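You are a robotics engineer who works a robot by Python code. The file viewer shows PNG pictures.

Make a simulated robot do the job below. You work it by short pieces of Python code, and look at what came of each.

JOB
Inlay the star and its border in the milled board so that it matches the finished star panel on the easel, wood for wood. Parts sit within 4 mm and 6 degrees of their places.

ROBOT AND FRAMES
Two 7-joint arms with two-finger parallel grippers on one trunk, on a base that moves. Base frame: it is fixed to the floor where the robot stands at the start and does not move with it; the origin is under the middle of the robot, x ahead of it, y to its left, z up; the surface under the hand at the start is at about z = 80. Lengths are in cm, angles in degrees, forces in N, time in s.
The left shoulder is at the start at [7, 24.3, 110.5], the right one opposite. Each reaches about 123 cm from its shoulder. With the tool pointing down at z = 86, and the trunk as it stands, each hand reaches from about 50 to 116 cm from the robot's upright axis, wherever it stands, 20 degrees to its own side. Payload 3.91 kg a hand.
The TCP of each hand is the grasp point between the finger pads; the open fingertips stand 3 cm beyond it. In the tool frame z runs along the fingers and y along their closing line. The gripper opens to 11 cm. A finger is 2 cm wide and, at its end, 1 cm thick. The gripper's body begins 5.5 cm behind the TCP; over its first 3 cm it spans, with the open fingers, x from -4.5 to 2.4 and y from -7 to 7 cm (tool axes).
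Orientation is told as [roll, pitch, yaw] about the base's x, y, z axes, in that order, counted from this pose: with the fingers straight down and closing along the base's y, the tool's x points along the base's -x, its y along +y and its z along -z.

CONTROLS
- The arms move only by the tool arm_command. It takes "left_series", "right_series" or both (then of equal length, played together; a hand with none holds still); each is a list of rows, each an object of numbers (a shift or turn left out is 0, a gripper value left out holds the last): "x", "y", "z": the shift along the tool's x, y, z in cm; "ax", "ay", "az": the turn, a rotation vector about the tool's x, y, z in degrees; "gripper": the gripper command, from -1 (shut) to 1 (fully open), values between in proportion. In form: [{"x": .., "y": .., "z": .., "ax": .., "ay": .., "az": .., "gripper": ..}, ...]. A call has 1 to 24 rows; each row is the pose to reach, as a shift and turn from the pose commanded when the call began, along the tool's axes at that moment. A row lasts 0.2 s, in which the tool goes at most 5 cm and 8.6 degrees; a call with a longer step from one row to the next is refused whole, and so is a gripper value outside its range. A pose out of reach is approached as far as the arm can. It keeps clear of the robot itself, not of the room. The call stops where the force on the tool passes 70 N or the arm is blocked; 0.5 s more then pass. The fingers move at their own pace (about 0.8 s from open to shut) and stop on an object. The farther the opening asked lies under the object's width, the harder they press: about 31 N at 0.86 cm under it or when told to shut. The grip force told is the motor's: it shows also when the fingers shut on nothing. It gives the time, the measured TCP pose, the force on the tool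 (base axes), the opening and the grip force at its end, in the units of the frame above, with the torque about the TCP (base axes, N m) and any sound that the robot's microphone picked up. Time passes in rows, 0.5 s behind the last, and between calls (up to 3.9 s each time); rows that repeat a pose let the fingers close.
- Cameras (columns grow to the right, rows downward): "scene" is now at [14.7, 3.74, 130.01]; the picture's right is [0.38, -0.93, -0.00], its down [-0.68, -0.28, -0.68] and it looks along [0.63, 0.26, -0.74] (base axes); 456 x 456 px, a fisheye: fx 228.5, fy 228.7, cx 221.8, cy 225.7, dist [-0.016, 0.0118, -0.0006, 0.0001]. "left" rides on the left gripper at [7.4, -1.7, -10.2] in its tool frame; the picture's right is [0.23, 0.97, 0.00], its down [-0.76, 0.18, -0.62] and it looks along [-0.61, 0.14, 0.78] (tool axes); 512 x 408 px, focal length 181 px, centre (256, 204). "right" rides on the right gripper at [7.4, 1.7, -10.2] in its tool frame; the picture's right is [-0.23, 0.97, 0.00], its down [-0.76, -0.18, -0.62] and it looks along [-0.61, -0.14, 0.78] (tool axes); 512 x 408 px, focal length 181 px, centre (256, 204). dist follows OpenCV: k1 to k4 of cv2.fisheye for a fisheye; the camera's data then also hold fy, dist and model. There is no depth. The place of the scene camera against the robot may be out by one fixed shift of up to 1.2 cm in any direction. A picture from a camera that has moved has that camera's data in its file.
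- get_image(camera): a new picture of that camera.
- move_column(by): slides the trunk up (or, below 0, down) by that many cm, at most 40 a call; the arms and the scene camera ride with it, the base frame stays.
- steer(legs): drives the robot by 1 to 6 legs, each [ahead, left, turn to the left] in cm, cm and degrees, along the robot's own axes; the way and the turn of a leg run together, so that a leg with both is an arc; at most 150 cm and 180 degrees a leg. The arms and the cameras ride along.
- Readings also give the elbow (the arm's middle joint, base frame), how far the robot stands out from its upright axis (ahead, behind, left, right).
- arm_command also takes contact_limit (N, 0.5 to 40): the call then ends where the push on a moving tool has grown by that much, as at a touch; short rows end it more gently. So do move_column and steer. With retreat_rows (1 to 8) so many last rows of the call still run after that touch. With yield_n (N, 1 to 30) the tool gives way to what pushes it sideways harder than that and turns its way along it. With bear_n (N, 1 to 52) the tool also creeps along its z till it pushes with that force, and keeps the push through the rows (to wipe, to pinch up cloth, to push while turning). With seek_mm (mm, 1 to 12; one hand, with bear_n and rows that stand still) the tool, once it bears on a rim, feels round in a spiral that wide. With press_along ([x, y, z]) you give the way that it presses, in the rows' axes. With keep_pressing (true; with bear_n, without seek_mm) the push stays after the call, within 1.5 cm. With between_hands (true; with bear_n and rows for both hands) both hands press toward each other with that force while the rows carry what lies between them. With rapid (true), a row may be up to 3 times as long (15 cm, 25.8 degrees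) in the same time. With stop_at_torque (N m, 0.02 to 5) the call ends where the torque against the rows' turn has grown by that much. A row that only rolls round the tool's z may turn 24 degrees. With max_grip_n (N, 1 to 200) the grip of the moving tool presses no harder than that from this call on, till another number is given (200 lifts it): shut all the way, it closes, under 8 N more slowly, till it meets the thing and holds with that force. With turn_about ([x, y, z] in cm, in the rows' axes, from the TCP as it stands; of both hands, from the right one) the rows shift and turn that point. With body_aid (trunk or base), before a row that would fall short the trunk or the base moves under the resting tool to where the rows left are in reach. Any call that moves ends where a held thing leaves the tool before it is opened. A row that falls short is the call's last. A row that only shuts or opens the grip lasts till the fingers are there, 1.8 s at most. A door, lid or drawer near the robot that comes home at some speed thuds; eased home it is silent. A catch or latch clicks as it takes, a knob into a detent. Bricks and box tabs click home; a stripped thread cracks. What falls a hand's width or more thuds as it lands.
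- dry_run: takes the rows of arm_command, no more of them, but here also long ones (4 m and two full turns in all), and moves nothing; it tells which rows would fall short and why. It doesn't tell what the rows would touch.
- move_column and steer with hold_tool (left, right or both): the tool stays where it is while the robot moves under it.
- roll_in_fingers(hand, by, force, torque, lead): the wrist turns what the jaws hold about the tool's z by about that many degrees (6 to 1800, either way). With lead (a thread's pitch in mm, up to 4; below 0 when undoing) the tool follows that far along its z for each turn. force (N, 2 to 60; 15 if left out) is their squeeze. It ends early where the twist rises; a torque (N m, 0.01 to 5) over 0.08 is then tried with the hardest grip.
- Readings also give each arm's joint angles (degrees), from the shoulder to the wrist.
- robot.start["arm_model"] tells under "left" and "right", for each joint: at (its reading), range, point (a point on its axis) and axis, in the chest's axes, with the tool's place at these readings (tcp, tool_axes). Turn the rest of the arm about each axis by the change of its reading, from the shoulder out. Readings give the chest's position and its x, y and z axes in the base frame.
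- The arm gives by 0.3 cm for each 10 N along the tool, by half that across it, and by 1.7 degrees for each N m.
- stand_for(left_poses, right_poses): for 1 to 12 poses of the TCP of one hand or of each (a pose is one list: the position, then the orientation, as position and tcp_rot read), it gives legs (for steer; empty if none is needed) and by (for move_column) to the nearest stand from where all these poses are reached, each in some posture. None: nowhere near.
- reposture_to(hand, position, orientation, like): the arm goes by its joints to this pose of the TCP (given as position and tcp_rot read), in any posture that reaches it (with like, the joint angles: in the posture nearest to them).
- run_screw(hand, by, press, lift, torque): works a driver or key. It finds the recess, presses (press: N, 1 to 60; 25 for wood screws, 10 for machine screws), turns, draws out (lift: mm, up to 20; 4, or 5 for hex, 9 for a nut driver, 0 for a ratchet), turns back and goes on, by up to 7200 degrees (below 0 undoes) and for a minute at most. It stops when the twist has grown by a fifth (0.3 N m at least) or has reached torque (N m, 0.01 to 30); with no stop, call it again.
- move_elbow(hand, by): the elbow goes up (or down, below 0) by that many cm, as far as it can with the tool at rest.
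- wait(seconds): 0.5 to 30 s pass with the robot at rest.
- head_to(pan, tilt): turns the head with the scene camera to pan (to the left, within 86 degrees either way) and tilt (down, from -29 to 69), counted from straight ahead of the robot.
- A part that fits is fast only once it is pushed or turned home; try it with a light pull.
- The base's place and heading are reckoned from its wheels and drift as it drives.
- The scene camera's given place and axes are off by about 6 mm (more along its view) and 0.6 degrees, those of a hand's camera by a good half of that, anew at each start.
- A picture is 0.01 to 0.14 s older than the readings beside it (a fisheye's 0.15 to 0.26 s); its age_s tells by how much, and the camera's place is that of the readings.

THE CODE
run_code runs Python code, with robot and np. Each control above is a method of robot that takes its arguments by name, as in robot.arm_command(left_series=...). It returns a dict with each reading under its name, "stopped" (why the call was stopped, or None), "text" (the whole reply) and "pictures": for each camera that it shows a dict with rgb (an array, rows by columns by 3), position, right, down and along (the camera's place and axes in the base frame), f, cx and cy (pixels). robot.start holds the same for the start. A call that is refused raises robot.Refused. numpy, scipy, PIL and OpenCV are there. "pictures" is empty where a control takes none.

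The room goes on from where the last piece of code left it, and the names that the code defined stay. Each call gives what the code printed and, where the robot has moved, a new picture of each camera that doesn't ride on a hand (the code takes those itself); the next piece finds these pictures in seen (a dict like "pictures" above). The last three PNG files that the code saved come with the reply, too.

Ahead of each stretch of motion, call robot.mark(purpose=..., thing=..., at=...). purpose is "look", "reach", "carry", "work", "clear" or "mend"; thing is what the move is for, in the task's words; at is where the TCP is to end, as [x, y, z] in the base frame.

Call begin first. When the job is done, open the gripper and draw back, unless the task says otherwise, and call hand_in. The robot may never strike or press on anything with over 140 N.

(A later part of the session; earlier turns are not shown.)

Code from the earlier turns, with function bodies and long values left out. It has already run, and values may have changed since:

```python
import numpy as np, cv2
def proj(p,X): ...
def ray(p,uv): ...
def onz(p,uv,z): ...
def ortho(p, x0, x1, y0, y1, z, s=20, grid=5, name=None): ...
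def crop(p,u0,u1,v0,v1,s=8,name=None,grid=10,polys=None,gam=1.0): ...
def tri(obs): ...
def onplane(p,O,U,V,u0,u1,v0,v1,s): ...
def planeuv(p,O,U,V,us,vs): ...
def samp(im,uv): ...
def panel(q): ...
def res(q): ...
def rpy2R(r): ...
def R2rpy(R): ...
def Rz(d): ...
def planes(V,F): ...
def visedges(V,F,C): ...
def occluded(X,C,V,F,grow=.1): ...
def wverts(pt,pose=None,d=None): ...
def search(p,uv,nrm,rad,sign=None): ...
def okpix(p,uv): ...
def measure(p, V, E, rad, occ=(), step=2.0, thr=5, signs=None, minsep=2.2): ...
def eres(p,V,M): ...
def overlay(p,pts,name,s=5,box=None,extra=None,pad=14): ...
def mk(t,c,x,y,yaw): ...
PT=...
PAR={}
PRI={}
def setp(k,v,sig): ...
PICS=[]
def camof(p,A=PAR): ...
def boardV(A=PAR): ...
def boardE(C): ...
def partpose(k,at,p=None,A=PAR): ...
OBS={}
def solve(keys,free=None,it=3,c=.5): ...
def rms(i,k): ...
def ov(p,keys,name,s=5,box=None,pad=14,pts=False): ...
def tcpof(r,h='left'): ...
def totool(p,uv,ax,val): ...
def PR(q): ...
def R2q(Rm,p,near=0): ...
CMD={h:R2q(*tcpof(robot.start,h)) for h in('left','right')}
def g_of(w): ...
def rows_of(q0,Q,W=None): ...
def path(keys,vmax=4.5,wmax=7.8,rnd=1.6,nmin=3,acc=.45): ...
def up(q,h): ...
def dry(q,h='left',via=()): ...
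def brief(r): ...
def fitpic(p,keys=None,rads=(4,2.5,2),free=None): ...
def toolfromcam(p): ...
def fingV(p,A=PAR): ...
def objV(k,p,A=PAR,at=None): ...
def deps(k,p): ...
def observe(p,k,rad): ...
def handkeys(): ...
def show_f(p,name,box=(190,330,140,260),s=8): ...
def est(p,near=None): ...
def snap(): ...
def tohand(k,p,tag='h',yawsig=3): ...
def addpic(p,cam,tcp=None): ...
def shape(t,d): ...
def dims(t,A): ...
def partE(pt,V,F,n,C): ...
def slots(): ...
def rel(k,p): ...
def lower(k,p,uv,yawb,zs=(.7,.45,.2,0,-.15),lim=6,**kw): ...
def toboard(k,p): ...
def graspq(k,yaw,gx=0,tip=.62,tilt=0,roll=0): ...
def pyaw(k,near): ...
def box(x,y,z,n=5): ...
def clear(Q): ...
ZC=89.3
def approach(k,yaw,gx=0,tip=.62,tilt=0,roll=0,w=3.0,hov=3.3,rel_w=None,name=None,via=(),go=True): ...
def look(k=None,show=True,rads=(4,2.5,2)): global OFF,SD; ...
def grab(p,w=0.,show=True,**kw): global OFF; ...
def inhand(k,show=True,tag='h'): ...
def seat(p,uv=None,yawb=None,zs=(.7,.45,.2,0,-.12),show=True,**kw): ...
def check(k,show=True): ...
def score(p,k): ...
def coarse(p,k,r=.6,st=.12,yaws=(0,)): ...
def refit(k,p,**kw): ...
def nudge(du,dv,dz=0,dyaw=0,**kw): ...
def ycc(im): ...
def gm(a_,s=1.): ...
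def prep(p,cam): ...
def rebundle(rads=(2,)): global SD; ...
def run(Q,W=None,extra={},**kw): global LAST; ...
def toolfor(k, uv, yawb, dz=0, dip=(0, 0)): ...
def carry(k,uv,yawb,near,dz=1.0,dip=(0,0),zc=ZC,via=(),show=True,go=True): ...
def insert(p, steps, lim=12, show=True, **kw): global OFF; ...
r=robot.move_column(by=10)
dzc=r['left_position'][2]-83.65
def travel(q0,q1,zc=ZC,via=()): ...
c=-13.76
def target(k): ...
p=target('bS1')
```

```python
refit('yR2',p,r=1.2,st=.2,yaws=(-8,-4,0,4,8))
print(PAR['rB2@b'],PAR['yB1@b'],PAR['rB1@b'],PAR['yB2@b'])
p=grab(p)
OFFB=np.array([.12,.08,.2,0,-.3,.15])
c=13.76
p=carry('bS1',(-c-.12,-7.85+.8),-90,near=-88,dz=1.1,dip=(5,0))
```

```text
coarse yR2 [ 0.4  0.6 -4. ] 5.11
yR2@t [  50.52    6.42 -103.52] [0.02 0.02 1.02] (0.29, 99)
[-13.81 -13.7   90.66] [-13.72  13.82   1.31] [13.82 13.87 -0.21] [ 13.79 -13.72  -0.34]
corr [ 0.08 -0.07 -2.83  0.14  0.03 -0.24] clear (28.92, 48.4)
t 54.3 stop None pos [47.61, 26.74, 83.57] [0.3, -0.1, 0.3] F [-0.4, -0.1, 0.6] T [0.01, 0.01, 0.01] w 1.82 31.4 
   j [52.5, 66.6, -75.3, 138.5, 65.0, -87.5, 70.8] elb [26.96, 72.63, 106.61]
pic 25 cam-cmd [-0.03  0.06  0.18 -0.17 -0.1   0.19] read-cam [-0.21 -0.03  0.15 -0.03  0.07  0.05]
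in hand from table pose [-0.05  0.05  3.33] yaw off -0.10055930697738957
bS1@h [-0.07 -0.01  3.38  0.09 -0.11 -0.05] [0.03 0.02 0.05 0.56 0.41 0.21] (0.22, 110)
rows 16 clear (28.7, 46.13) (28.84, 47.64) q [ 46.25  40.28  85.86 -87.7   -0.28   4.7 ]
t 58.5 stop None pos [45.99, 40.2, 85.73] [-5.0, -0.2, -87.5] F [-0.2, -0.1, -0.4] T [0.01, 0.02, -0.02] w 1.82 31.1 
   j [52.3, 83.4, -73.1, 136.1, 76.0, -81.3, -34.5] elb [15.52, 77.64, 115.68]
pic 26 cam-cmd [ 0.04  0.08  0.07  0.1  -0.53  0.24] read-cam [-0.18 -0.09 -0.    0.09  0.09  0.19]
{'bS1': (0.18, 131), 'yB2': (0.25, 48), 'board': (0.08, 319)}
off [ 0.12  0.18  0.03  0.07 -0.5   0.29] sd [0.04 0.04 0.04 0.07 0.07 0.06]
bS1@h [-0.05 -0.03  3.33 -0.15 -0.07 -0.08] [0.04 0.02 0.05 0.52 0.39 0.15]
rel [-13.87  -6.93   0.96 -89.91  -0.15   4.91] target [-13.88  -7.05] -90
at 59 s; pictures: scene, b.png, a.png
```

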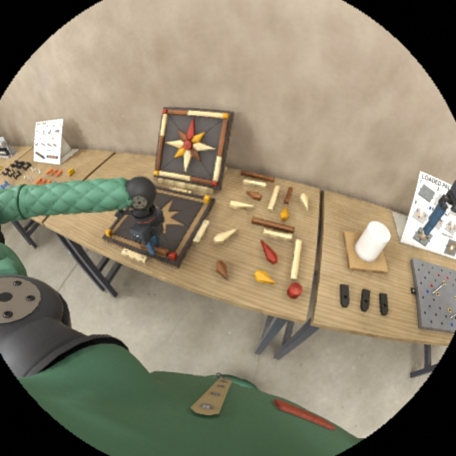

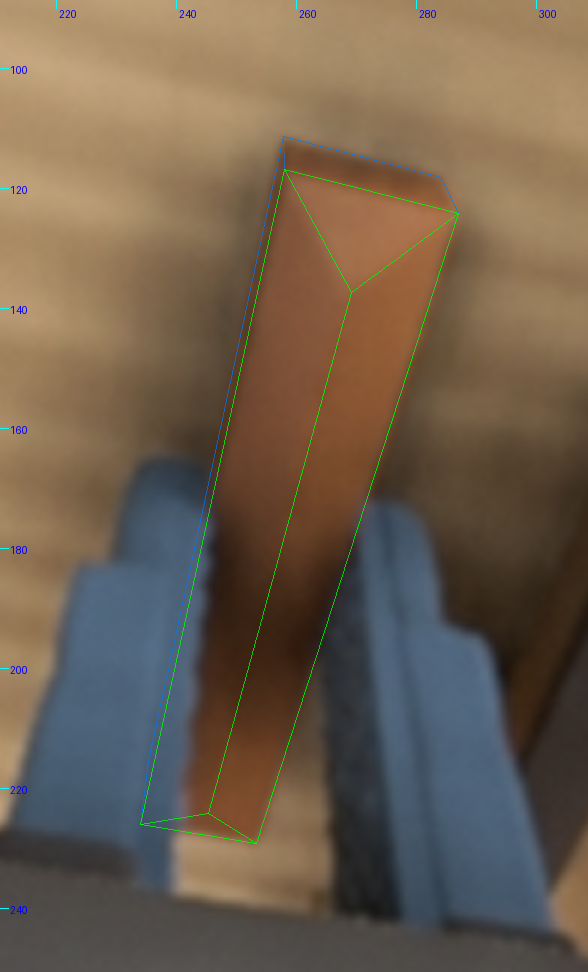

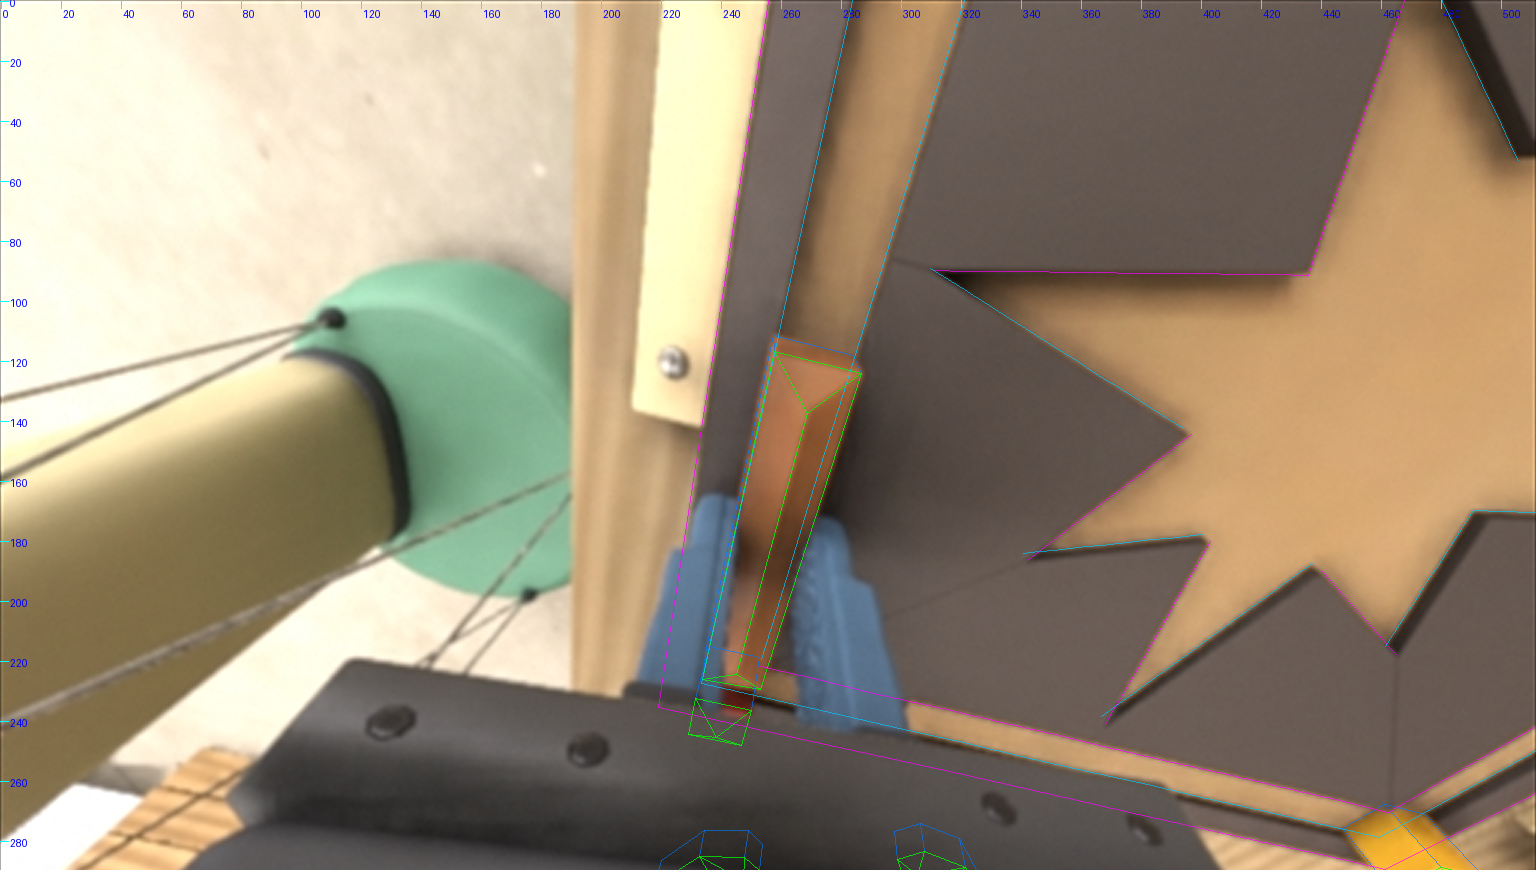

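```python
def stripsteps(ctr,inner,away,yaw,pre,a_end=0.,dip=5,a_mid=None):
    ctr,inner,away=map(lambda v:np.array(v,float),(ctr,inner,away))
    am=a_mid if a_mid is not None else [a_end+.25,a_end+.16,a_end+.08]
    rows=list(pre)+[(.36,am[0],-.12,dip),(.35,am[1],.11,dip),(.17,am[2],.10,dip/2),(.03,a_end,.05,0),(-.08,a_end,.02,0)]
    return [(*(ctr+a_*away+c_*inner),z,yaw,*(d*inner)) for z,a_,c_,d in rows]
p=insert(p,stripsteps((-c,-7.87),(1,0),(0,1),-90,[(.65,.45,-.14,5)]))
```

```text
first row [-0.   -0.5  -0.32 -0.09  0.15  0.09]
t 60.1 stop None pos [45.96, 39.41, 84.76] [0.0, -0.1, -87.7] F [-0.4, 0.4, 0.9] T [0.02, 0.0, 0.02] w 1.82 31.2 
   j [55.2, 83.6, -78.1, 138.0, 70.1, -77.7, -31.6] elb [15.52, 77.64, 115.68]
pic 27 cam-cmd [ 0.05  0.06  0.22 -0.09 -0.46  0.37] read-cam [-0.11  0.11 -0.09  0.19 -0.02 -0.02]
rms (0.18, 126) (0.08, 342) off [ 0.14  0.16  0.14 -0.08 -0.51  0.38] REL [-13.72  -7.89   0.03 -90.15  -0.     0.09]
at 60 s; pictures: scene, c.png
```

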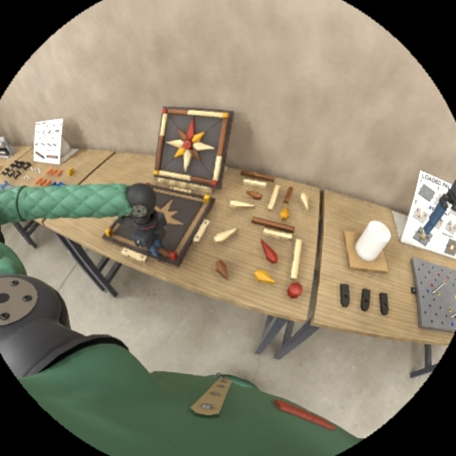

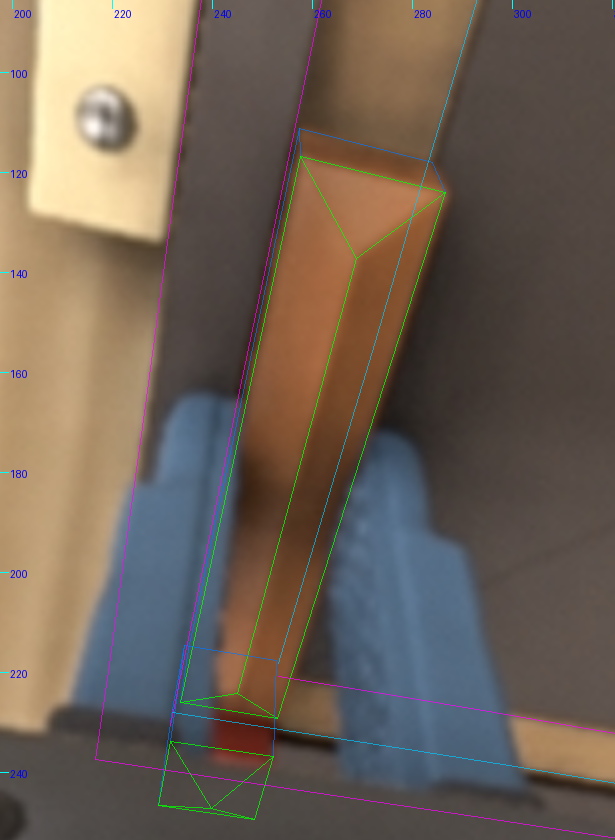

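```python
toboard('bS1',p)
approach('cS1',-86,tip=.65,rel_w=2.8,name='short cream border strip',hov=2.8,w=2.8)
p=target('cS1')
```

```text
rows 14 clear (22.5, 28.13) (23.42, 27.96) g [ 68.1    5.75  83.51 -85.59   0.    -0.  ]
t 64.3 stop None pos [67.63, 5.42, 86.48] [0.2, 0.2, -85.7] F [0.2, -0.1, -0.2] T [-0.01, -0.01, -0.03] w 2.78 0.1 
   j [65.2, 35.1, -76.8, 112.1, 70.1, -95.9, -12.2] elb [49.37, 52.57, 102.15]
pic 28 cam-cmd [-0.25  0.02  0.25 -0.09 -0.31  0.13] read-cam [-0.1  -0.17 -0.05  0.05  0.02 -0.02]
{'bL1': (0.21, 211), 'cL1': (0.24, 166), 'cL2': (0.23, 138), 'cS1': (0.3, 159), 'bS2': (0.15, 113), 'cR2': (0.18, 56), 'cR3': (0.27, 35), 'rR': (0.42, 151), 'bR2': (0.22, 41), 'yR1': (0.19, 74), 'yR2': (0.16, 185), 'C': (0.64, 57)}
off [-0.09  0.02  0.28 -0.18 -0.32  0.13] sd [0.04 0.03 0.03 0.06 0.04 0.03]
cS1@t [68.05  5.74 94.34] [0.04 0.03 0.08]
coarse cS1 [0. 0. 0.] 7.12
at 64 s; pictures: scene, a.png
```

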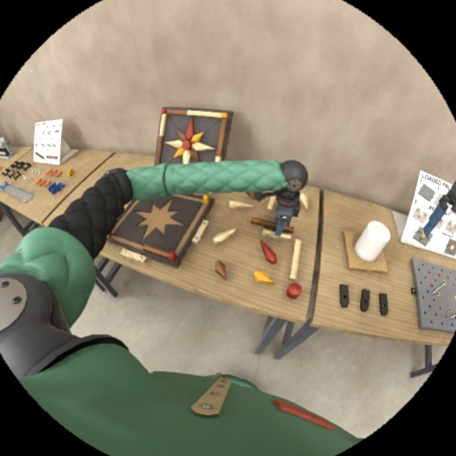

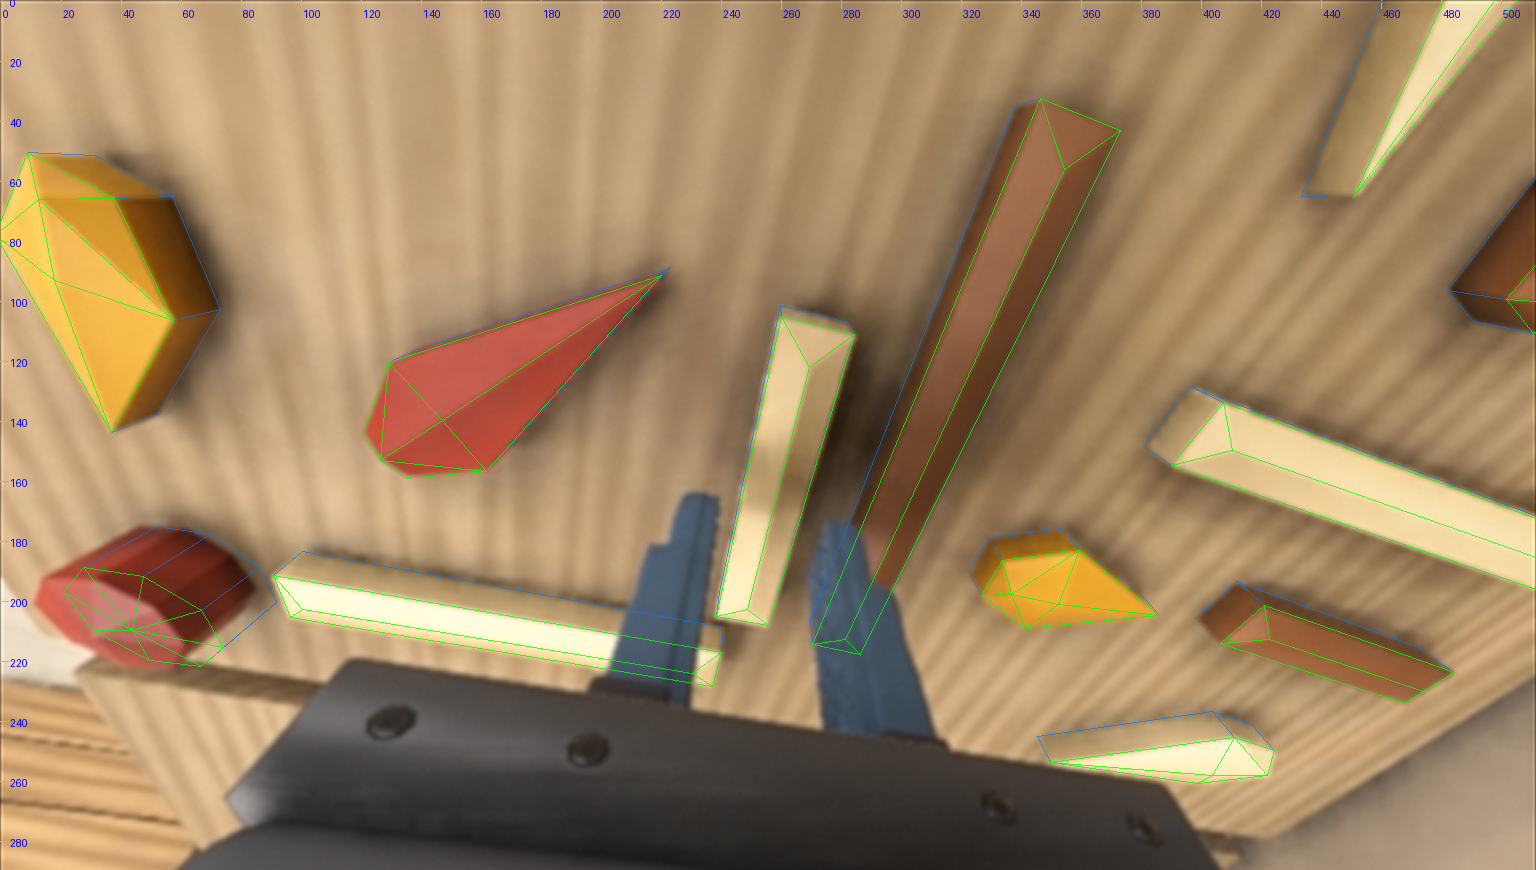

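```python
SKIP={'C'}
_observe1=observe
def observe(p,k,rad):
    if k in SKIP: OBS.pop((p['id'],k),None);return
    _observe1(p,k,rad)
for k in list(OBS):
    if k[1]=='C': OBS.pop(k)
p=grab(p)
p=carry('cS1',(-7.88+.8,-c-.12),180,near=2,dz=1.1,dip=(0,5))
```

```text
corr [ 0.16  0.16 -3.02  0.18 -0.18  0.16] clear (23.46, 28.02)
t 65.7 stop None pos [67.89, 5.64, 83.54] [-0.4, 0.2, -85.7] F [0.4, 0.1, 0.6] T [-0.02, -0.04, -0.02] w 1.8 30.6 
   j [63.4, 35.1, -77.7, 110.5, 68.5, -94.1, -13.4] elb [48.49, 52.63, 100.8]
pic 29 cam-cmd [-0.11  0.09  0.23 -0.28 -0.17  0.57] read-cam [-0.13 -0.17  0.05  0.06  0.02 -0.03]
in hand from table pose [-0.14 -0.04  3.32] yaw off -0.10576767247280827
cS1@h [-0.15 -0.02  3.26 -0.03  0.17  0.31] [0.03 0.02 0.05 0.52 0.4  0.15] (0.22, 131)
rows 16 clear (20.18, 27.93) (24.22, 43.34) q [52.82 33.95 85.74  2.65 -5.41 -0.27]
t 70.0 stop None pos [52.65, 33.89, 85.71] [-5.5, 0.2, 2.4] F [0.4, -0.8, 0.0] T [-0.02, 0.02, 0.01] w 1.8 31.4 
   j [47.5, 73.6, -64.8, 132.1, 73.8, -80.9, 58.7] elb [21.33, 75.29, 109.76]
pic 30 cam-cmd [ 0.07 -0.01  0.05 -0.21 -0.48  0.39] read-cam [-0.12  0.03  0.11 -0.03  0.09 -0.01]
{'bL1': (0.16, 98), 'cS1': (0.35, 124), 'bS1': (0.14, 227), 'rB2': (0.15, 91), 'cR1': (0.23, 50), 'cR3': (1.27, 16), 'rR': (0.15, 67), 'bR1': (0.17, 245), 'yR1': (0.26, 19), 'board': (0.14, 253)}
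off [ 0.05  0.1   0.09 -0.24 -0.51  0.46] sd [0.03 0.03 0.02 0.04 0.03 0.03]
cS1@h [-0.08 -0.02  3.21 -0.3   0.75  0.13] [0.04 0.02 0.05 0.5  0.36 0.12]
rel [ -7.23 -13.88   1.09 179.91  -4.93   0.91] target [ -7.08 -13.88] 180
at 70 s; pictures: scene, b.png, a.png
```

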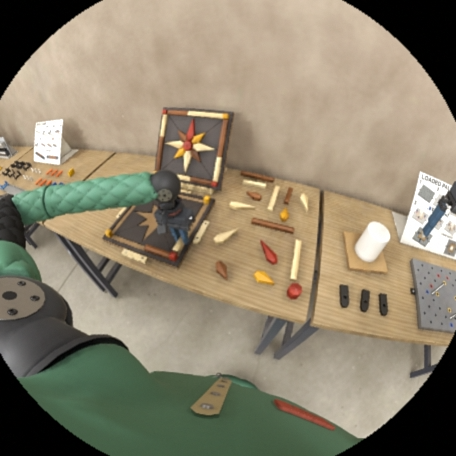

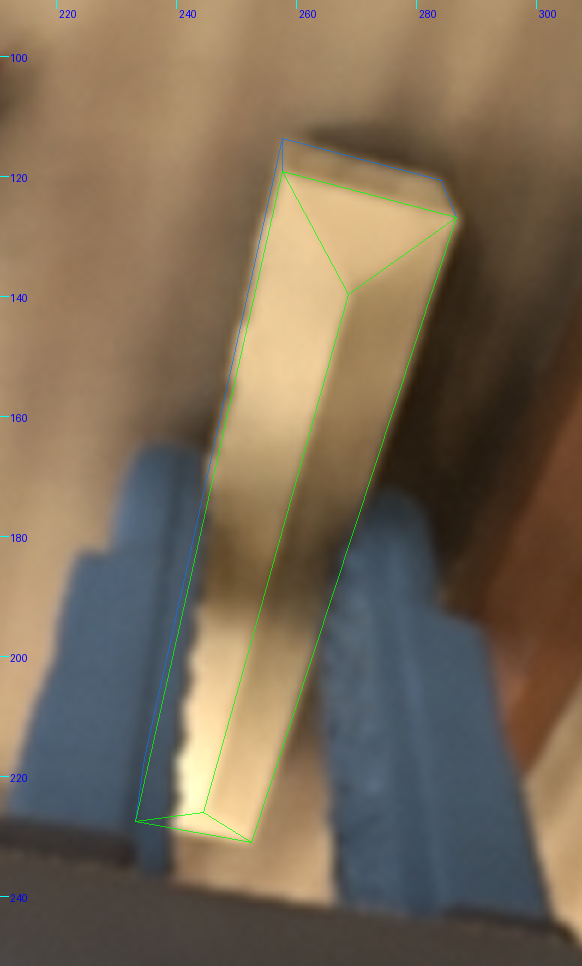

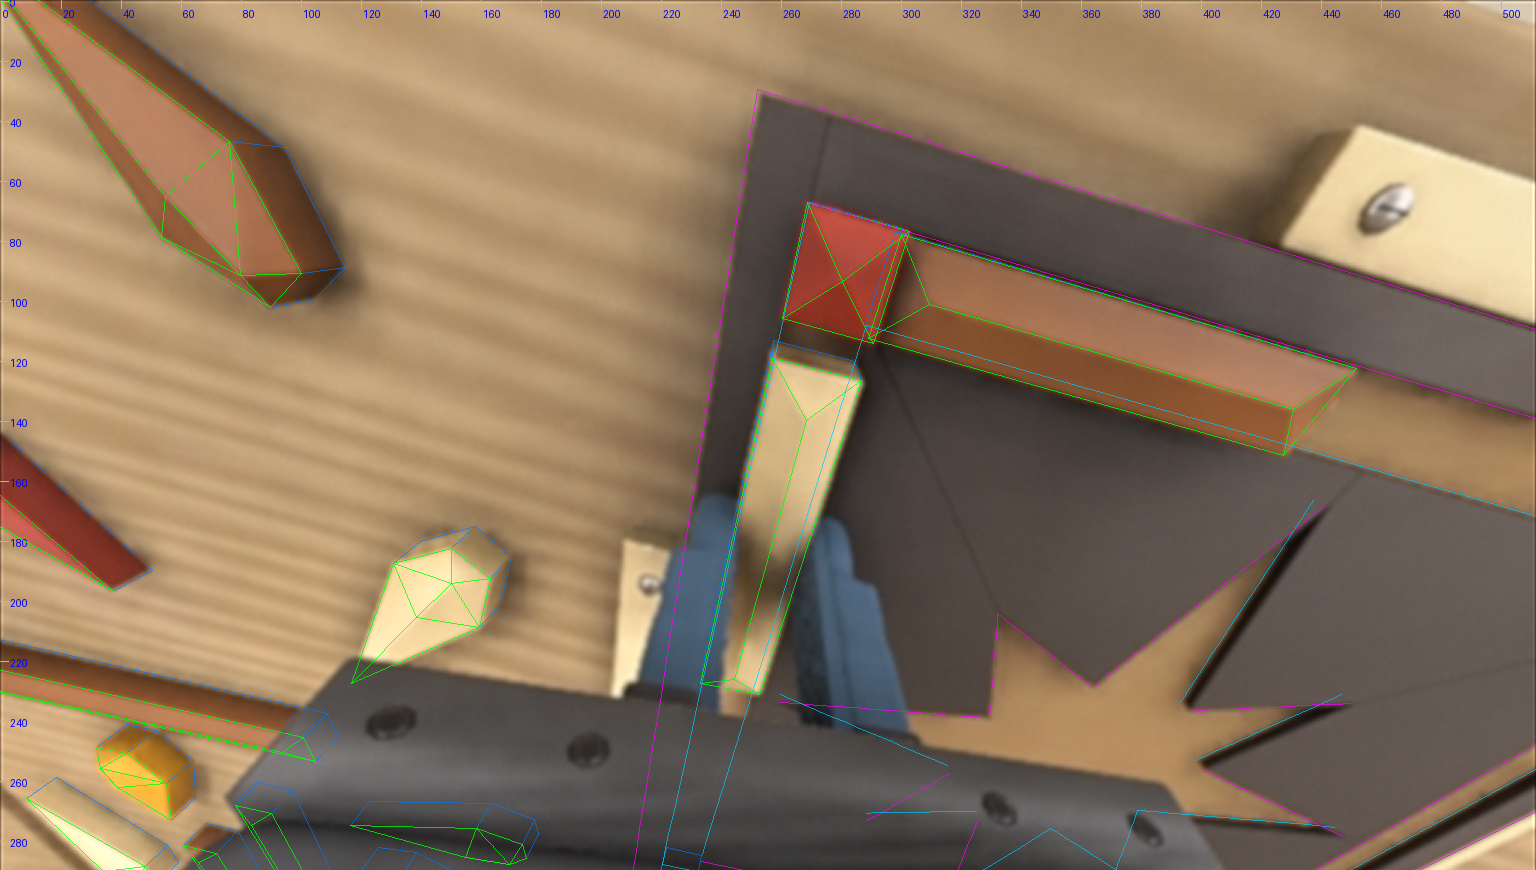

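```python
def measure(p,V,E,rad,occ=(),step=2.,thr=5,signs=None,minsep=2.2):
    out=[]; UV=proj(p,V)
    for k,(i,j,w) in enumerate(E):
        if w<=0 or not np.all(np.isfinite(UV[[i,j]])): continue
        ln=np.linalg.norm(UV[j]-UV[i])
        if ln<5: continue
        n=int(min((ln-4)/step+1,70)); t=np.linspace(2/ln,1-2/ln,n) if n>1 else np.array([.5])
        X=V[i]+t[:,None]*(V[j]-V[i]); uv=proj(p,X); tg=(UV[j]-UV[i])/ln; nr=np.array([-tg[1],tg[0]])
        ok=okpix(p,uv)
        if not ok.any(): continue
        for Vo,Fo in occ: ok&=~occluded(X,p['position'],Vo,Fo)
        if minsep:
          for k2,(i2,j2,w2) in enumerate(E):
            if k2==k or not np.all(np.isfinite(UV[[i2,j2]])): continue
            d=UV[j2]-UV[i2]; s=np.clip((uv-UV[i2])@d/max(d@d,1e-9),0,1); ds=np.linalg.norm(uv-UV[i2]-s[:,None]*d,axis=1)
            ok&=(ds>minsep)|((ds<.6)&(w>w2))
        if not ok.any(): continue
        t=t[ok];uv=uv[ok];NR=np.tile(nr,(len(t),1)); sg=None
        if signs is not None and signs[k] is not None: sg=np.sign((proj(p,X[ok][:1]+.05*signs[k])[0]-uv[0])@nr)
        off,g=search(p,uv,NR,rad,sg); m=g>thr
        for tt,u,o,gg in zip(t[m],uv[m],off[m],g[m]): out.append((i,j,tt,*(u+o*nr),*nr,w*min(gg/25,1)**.75))
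    return np.array(out).reshape(-1,8)
HSIG={'S':[.2,.02,.025,.2,.15,.15],'R':[.2,.15,.03,.4,.4,4],'C':[.2,.03,.04,.4,.4,.6],'B':[.2,.04,.06,.6,.6,.4]}
_inhand0=inhand
def inhand(k,show=True,tag='h'):
    p=_inhand0(k,False,tag); key=f'{k}@{tag}'; PRI[key]=(PRI[key][0],np.array(HSIG[PT[k]['t'][0]]))
    for rad in(2.5,2): observe(p,k,rad); sd=solve([(p['id'],k)],free=lambda b:b==key,it=3)
    print(key,PAR[key],sd[key],rms(p['id'],k))
    if show: ov(p,[k],'b.png',s=10 if PT[k]['t'] in'BC' else 6,pad=22)
    return p
for k in('cS1@h','bS1@h'): PRI[k]=(PRI[k][0],np.array(HSIG['S']))
rebundle((2,))
print(PAR['cS1@h'],rel('cS1',p),rel('bS1',PICS[27]),PAR['bS1@b'],PAR['rB2@b'])
ov(p,['cS1','rB2','bS1','board'],'b.png',s=7,box=(200,340,50,240));
```

```text
cam_left [0.097, -0.077, -0.222, -0.033, -0.242, -0.115] [0.01 0.03 0.04 0.03 0.03 0.03]
fing [0.954, 0.055, 2.76] [0.02 0.02 0.09]
zt [80.157] [0.04]
board [59.477, 47.797, 81.818, 2.346] [0.03 0.03 0.05 0.04]
bdim [0.401, 16.189, 14.747, 12.796, 11.746, 8.699, 4.562, 22.509] [0.01 0.02 0.01 0.01 0.06 0.03 0.01 0.09]
dS [15.481, 9.902, 1.908, 1.494, 0.442, 0.918] [0.02 0.01 0.   0.01 0.01 0.02]
dB [1.895, 2.604, 0.633] [0.01 0.02 0.02]
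dR [2.274, 0.751, 1.706, 7.464, 4.368, 1.5, 0.772, 0.541, -0.098, -1.822] [0.01 0.01 0.   0.02 0.02 0.01 0.01 0.16 0.08 0.02]
dC [2.023, 2.612, 0.518] None
[-0.16  0.01  3.31 -0.03  0.04  0.23] [ -7.16 -13.87   0.93 179.85  -5.2    0.18] [-13.71  -7.89   0.01 -90.19   0.06   0.19] [-13.75  -7.83 -89.93] [-13.83 -13.75  90.28]
at 70 s; pictures: b.png
```

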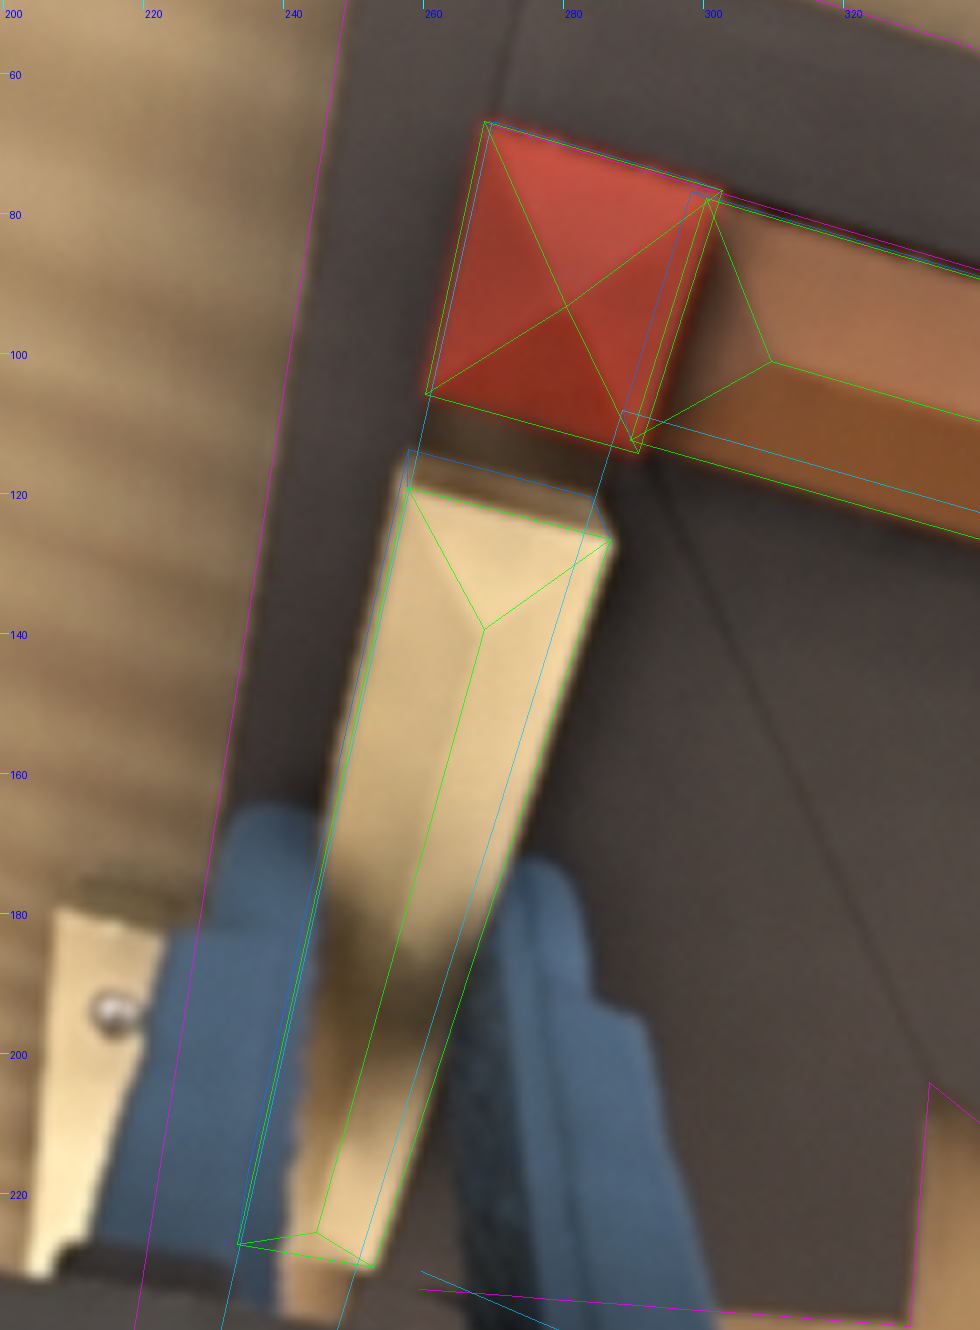

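```python
p=insert(p,stripsteps((-7.89,-c),(0,1),(1,0),179.9+.2,[(.65,.45,-.14,5)]))
```

```text
first row [-0.29 -0.05 -0.28  0.25  0.2  -0.18]
t 71.5 stop None pos [51.91, 33.6, 84.87] [-0.2, -0.2, 2.8] F [1.1, 0.5, 3.4] T [0.04, 0.02, -0.05] w 1.8 31.1 
   j [47.6, 72.0, -66.1, 133.2, 69.1, -85.7, 62.0] elb [22.87, 74.67, 108.73]
pic 31 cam-cmd [ 0.13  0.17  0.35 -0.17 -0.25  0.19] read-cam [-0.18 -0.24 -0.03  0.06 -0.03 -0.01]
rms (0.43, 83) (0.14, 270) off [ 0.07  0.11  0.24 -0.18 -0.27  0.19] REL [  -7.84  -13.7     0.07 -179.86    0.23   -0.27]
at 72 s; pictures: scene, c.png
```

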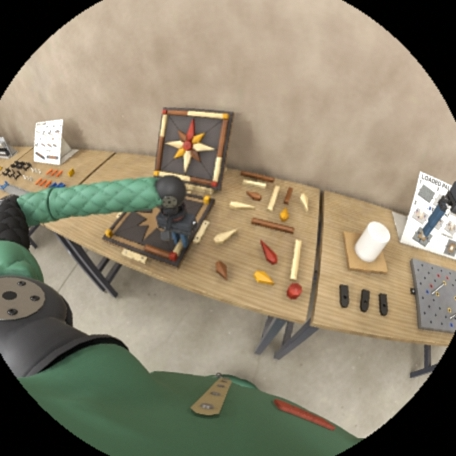

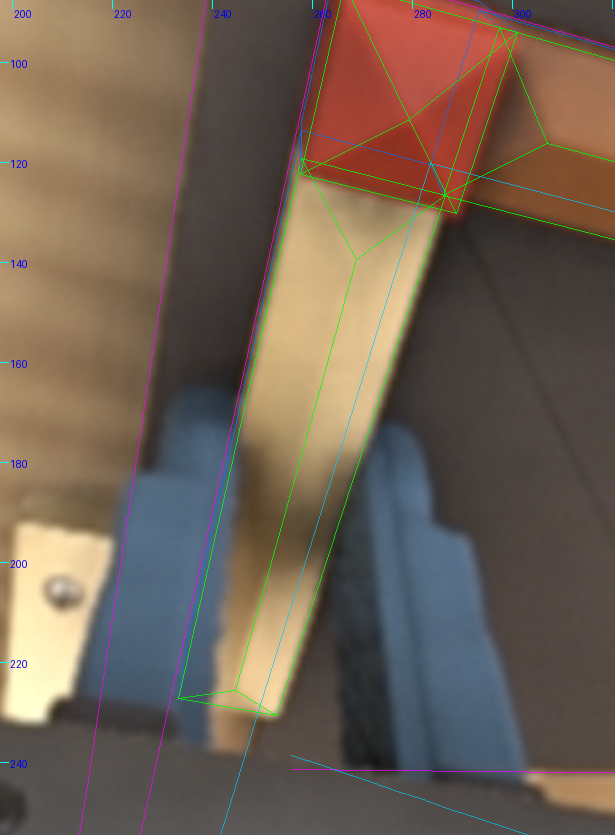

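```python
toboard('cS1',p);OFF=np.array([-.05,.05,.25,-.15,-.25,.2])
approach('cL2',4,tip=.65,rel_w=2.9,name='long cream border strip',hov=2.8,w=2.9)
p=target('cL2')
ov(p,['C'],'b.png',s=8,pad=30);
```

```text
rows 13 clear (25.16, 37.0) (33.61, 37.05) g [60.43 -2.41 83.57  4.06  0.    0.  ]
t 75.8 stop None pos [60.34, -2.37, 86.63] [-0.1, 0.2, 3.8] F [0.2, -0.4, 0.0] T [-0.03, -0.01, 0.05] w 2.87 0.0 
   j [64.6, 28.7, -79.5, 117.4, 68.9, -97.9, 89.0] elb [51.6, 47.0, 100.61]
pic 32 cam-cmd [-0.07  0.37  0.42 -0.21 -0.2   0.38] read-cam [-0.07 -0.28  0.09 -0.2  -0.17  0.01]
{'cL2': (0.27, 173), 'yB2': (0.15, 15), 'cR1': (0.36, 65), 'rR': (0.21, 102), 'yR2': (0.14, 163), 'board': (0.06, 104)}
off [-0.07  0.25  0.45 -0.23 -0.24  0.37] sd [0.04 0.03 0.04 0.07 0.06 0.05]
cL2@t [60.42 -2.39  4.01] [0.04 0.03 0.09]
coarse cL2 [0. 0. 0.] 6.82
at 76 s; pictures: scene, a.png, b.png
```

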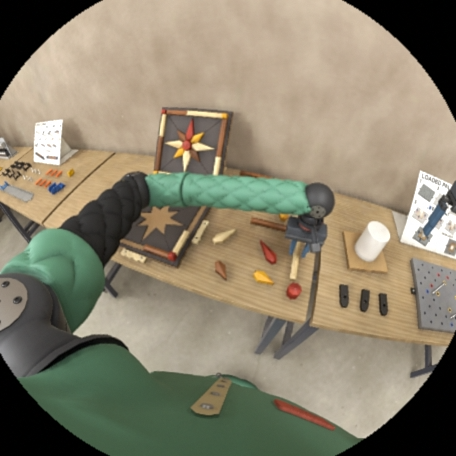

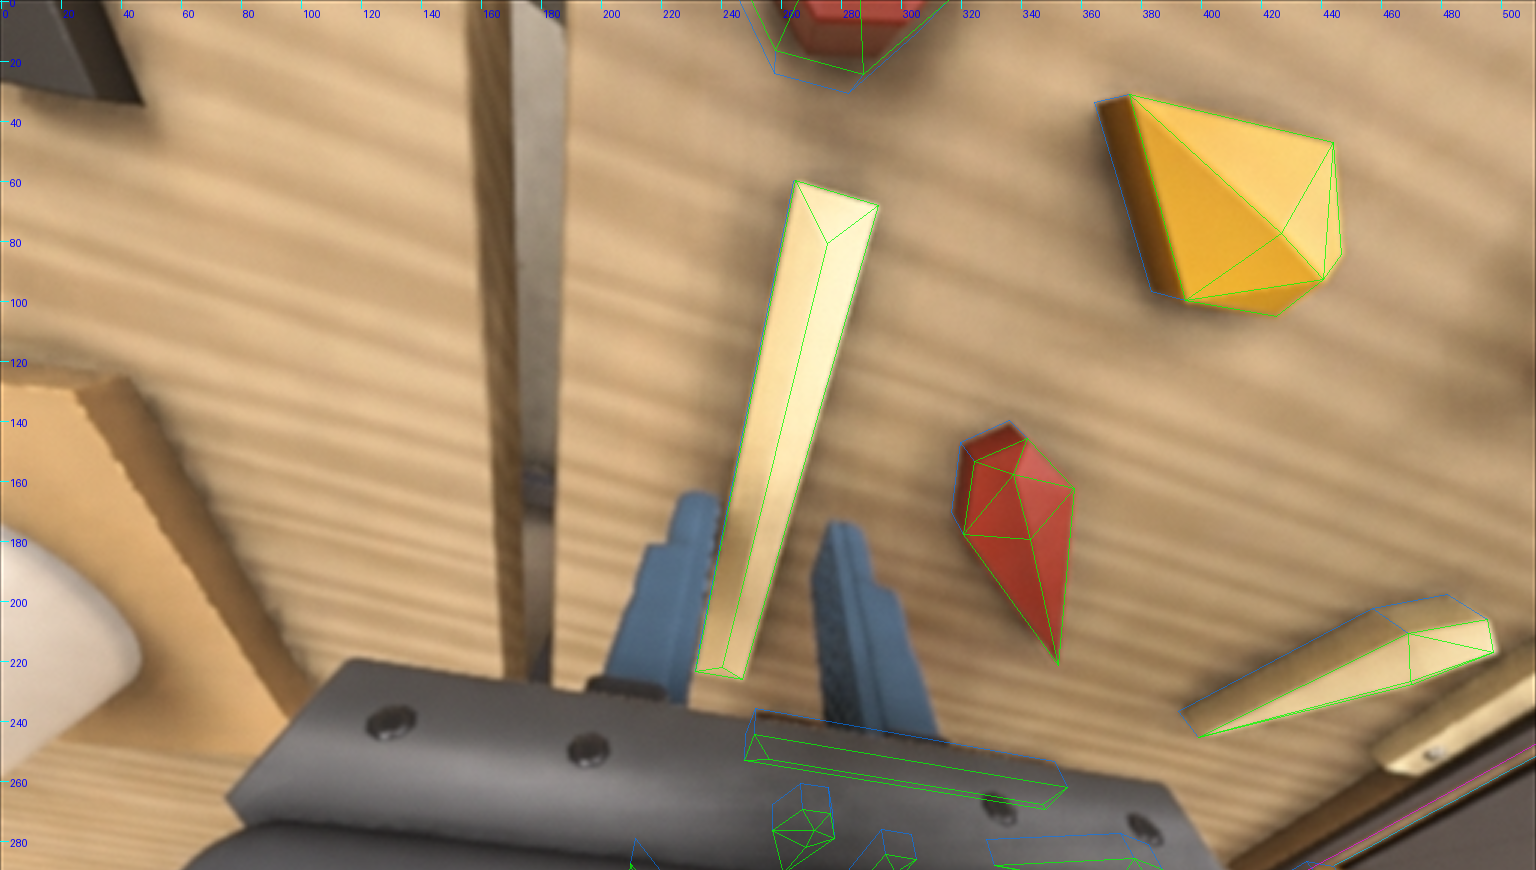

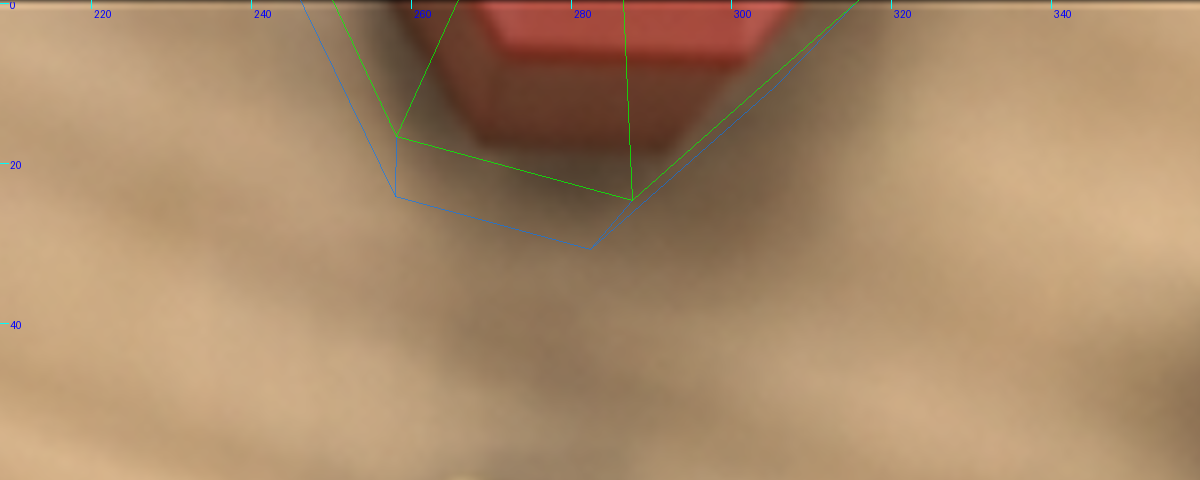

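```python
p=grab(p)
OFFB=np.array([.1,.12,.1,-.05,-.4,.3])
p=carry('cL2',(-c-.12,4.95-.55),-90,near=-88,dz=2.35,dip=(5,0),zc=90)
print(PAR['yB1@b'],PAR['bS1@b'])
```

```text
corr [ 0.01 -0.18 -2.99  0.03 -0.01 -0.17] clear (33.6, 37.06)
t 77.4 stop None pos [60.25, -2.66, 83.5] [-0.4, 0.1, 3.9] F [-0.1, 0.4, -0.2] T [0.0, 0.0, -0.04] w 1.78 30.5 
   j [62.7, 28.6, -80.7, 116.1, 66.3, -95.9, 88.1] elb [50.78, 47.06, 99.05]
pic 33 cam-cmd [-0.06  0.09  0.4  -0.4  -0.54  0.4 ] read-cam [-0.17 -0.12 -0.02  0.06 -0.11  0.05]
in hand from table pose [-0.06  0.08  3.36] yaw off -0.02845221586426927
cL2@h [-0.01  0.01  3.33 -0.33  0.17 -0.06] [0.02 0.02 0.06 0.54 0.56 0.14] (0.25, 139)
cL2@h [-0.01  0.    3.35 -0.04  0.01 -0.02] [0.01 0.01 0.02 0.19 0.15 0.09] (0.25, 140)
rows 17 clear (24.62, 37.02) (28.82, 47.57) q [ 45.74  51.65  87.11 -87.68  -0.13   5.37]
t 82.0 stop None pos [45.59, 51.6, 87.12] [-5.4, 0.3, -87.6] F [0.4, 0.9, -0.6] T [0.01, 0.05, 0.04] w 1.78 31.3 
   j [58.6, 93.6, -79.1, 130.4, 81.0, -77.5, -49.6] elb [7.6, 78.62, 121.44]
pic 34 cam-cmd [ 0.21  0.12 -0.12 -0.03 -0.05  0.46] read-cam [-0.26 -0.06  0.23  0.07 -0.14 -0.12]
{'cL2': (0.11, 126), 'yB1': (0.34, 97), 'board': (0.07, 348)}
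off [ 0.2   0.14 -0.03 -0.04 -0.07  0.49] sd [0.04 0.04 0.03 0.07 0.06 0.06]
cL2@h [-0.01  0.    3.36 -0.01  0.01  0.01] [0.02 0.01 0.02 0.19 0.15 0.07]
rel [-13.79   4.45   2.23 -90.02   0.34   5.2 ] target [-13.88   4.4 ] -90
[-13.72  13.74  -0.  ] [-13.75  -7.83 -89.99]
at 82 s; pictures: scene, b.png, a.png
```

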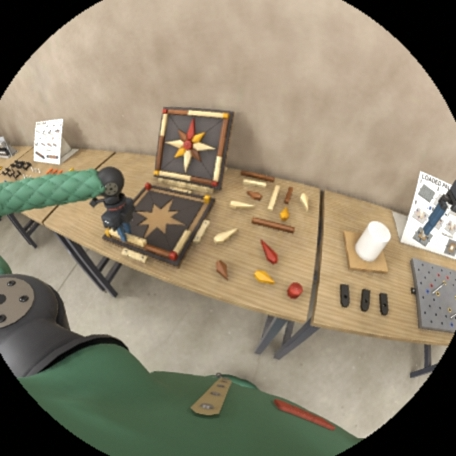

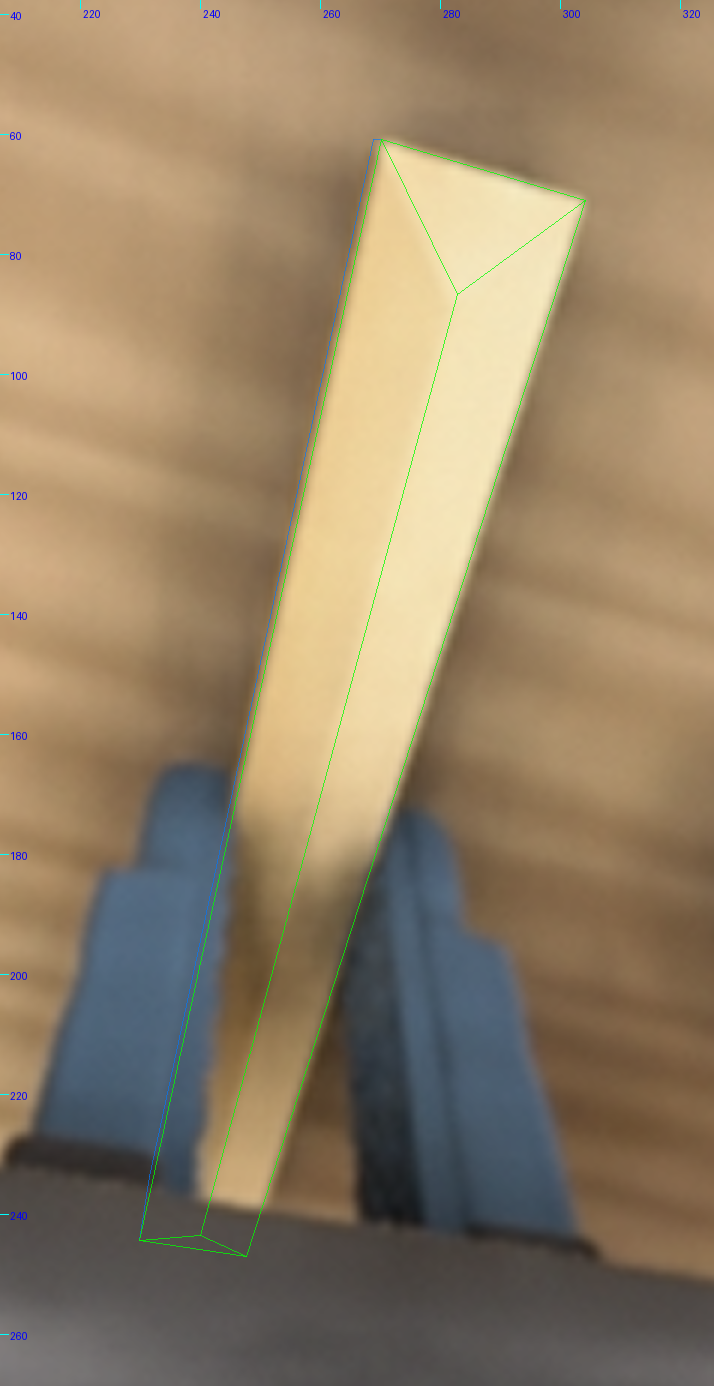

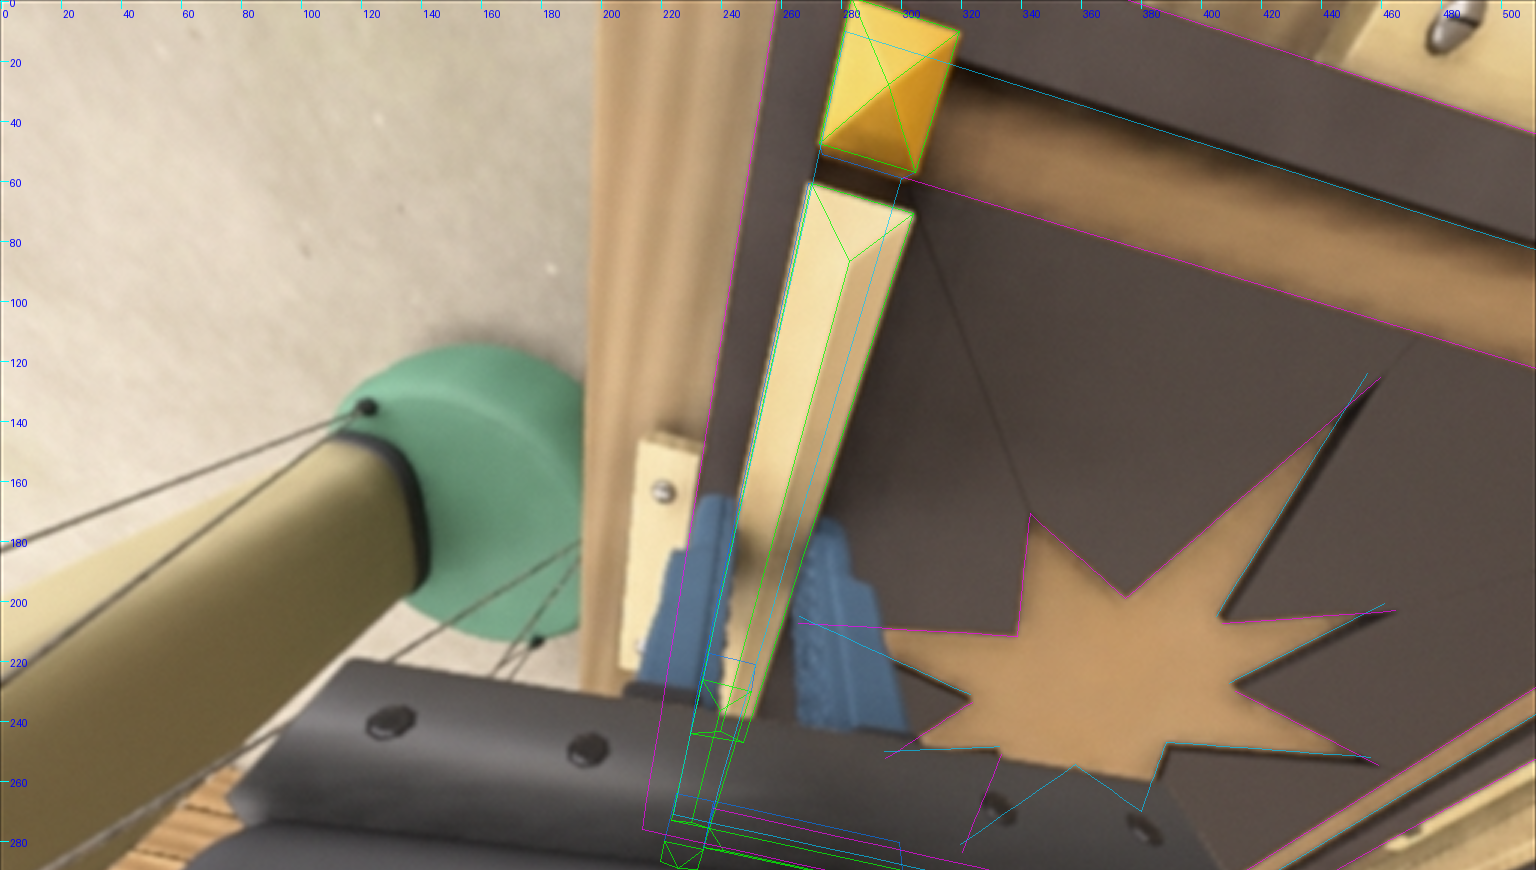

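```python
p=insert(p,stripsteps((-c,4.97),(1,0),(0,-1),-90,[(2.0,.03,-.1,5),(1.55,0,-.12,5),(1.1,0,-.13,5),(.68,0,-.14,5)],a_mid=[0,0,0]))
```

```text
first row [-0.1   0.51 -0.23  0.02 -0.33 -0.21]
t 84.2 stop None pos [45.3, 52.13, 84.78] [0.0, -0.1, -87.7] F [-0.4, -0.3, 0.9] T [0.11, 0.04, 0.02] w 1.78 31.0 
   j [56.3, 95.2, -80.7, 131.3, 75.5, -69.8, -48.8] elb [6.08, 78.18, 121.9]
pic 35 cam-cmd [ 0.12  0.12  0.03 -0.15 -0.14  0.14] read-cam [-0.19 -0.05  0.04  0.05 -0.1  -0.01]
rms (0.15, 137) (0.07, 339) off [ 0.17  0.04  0.09 -0.22 -0.23  0.09] REL [-13.75   4.85   0.03 -90.17  -0.18  -0.39]
at 84 s; pictures: scene, c.png
```

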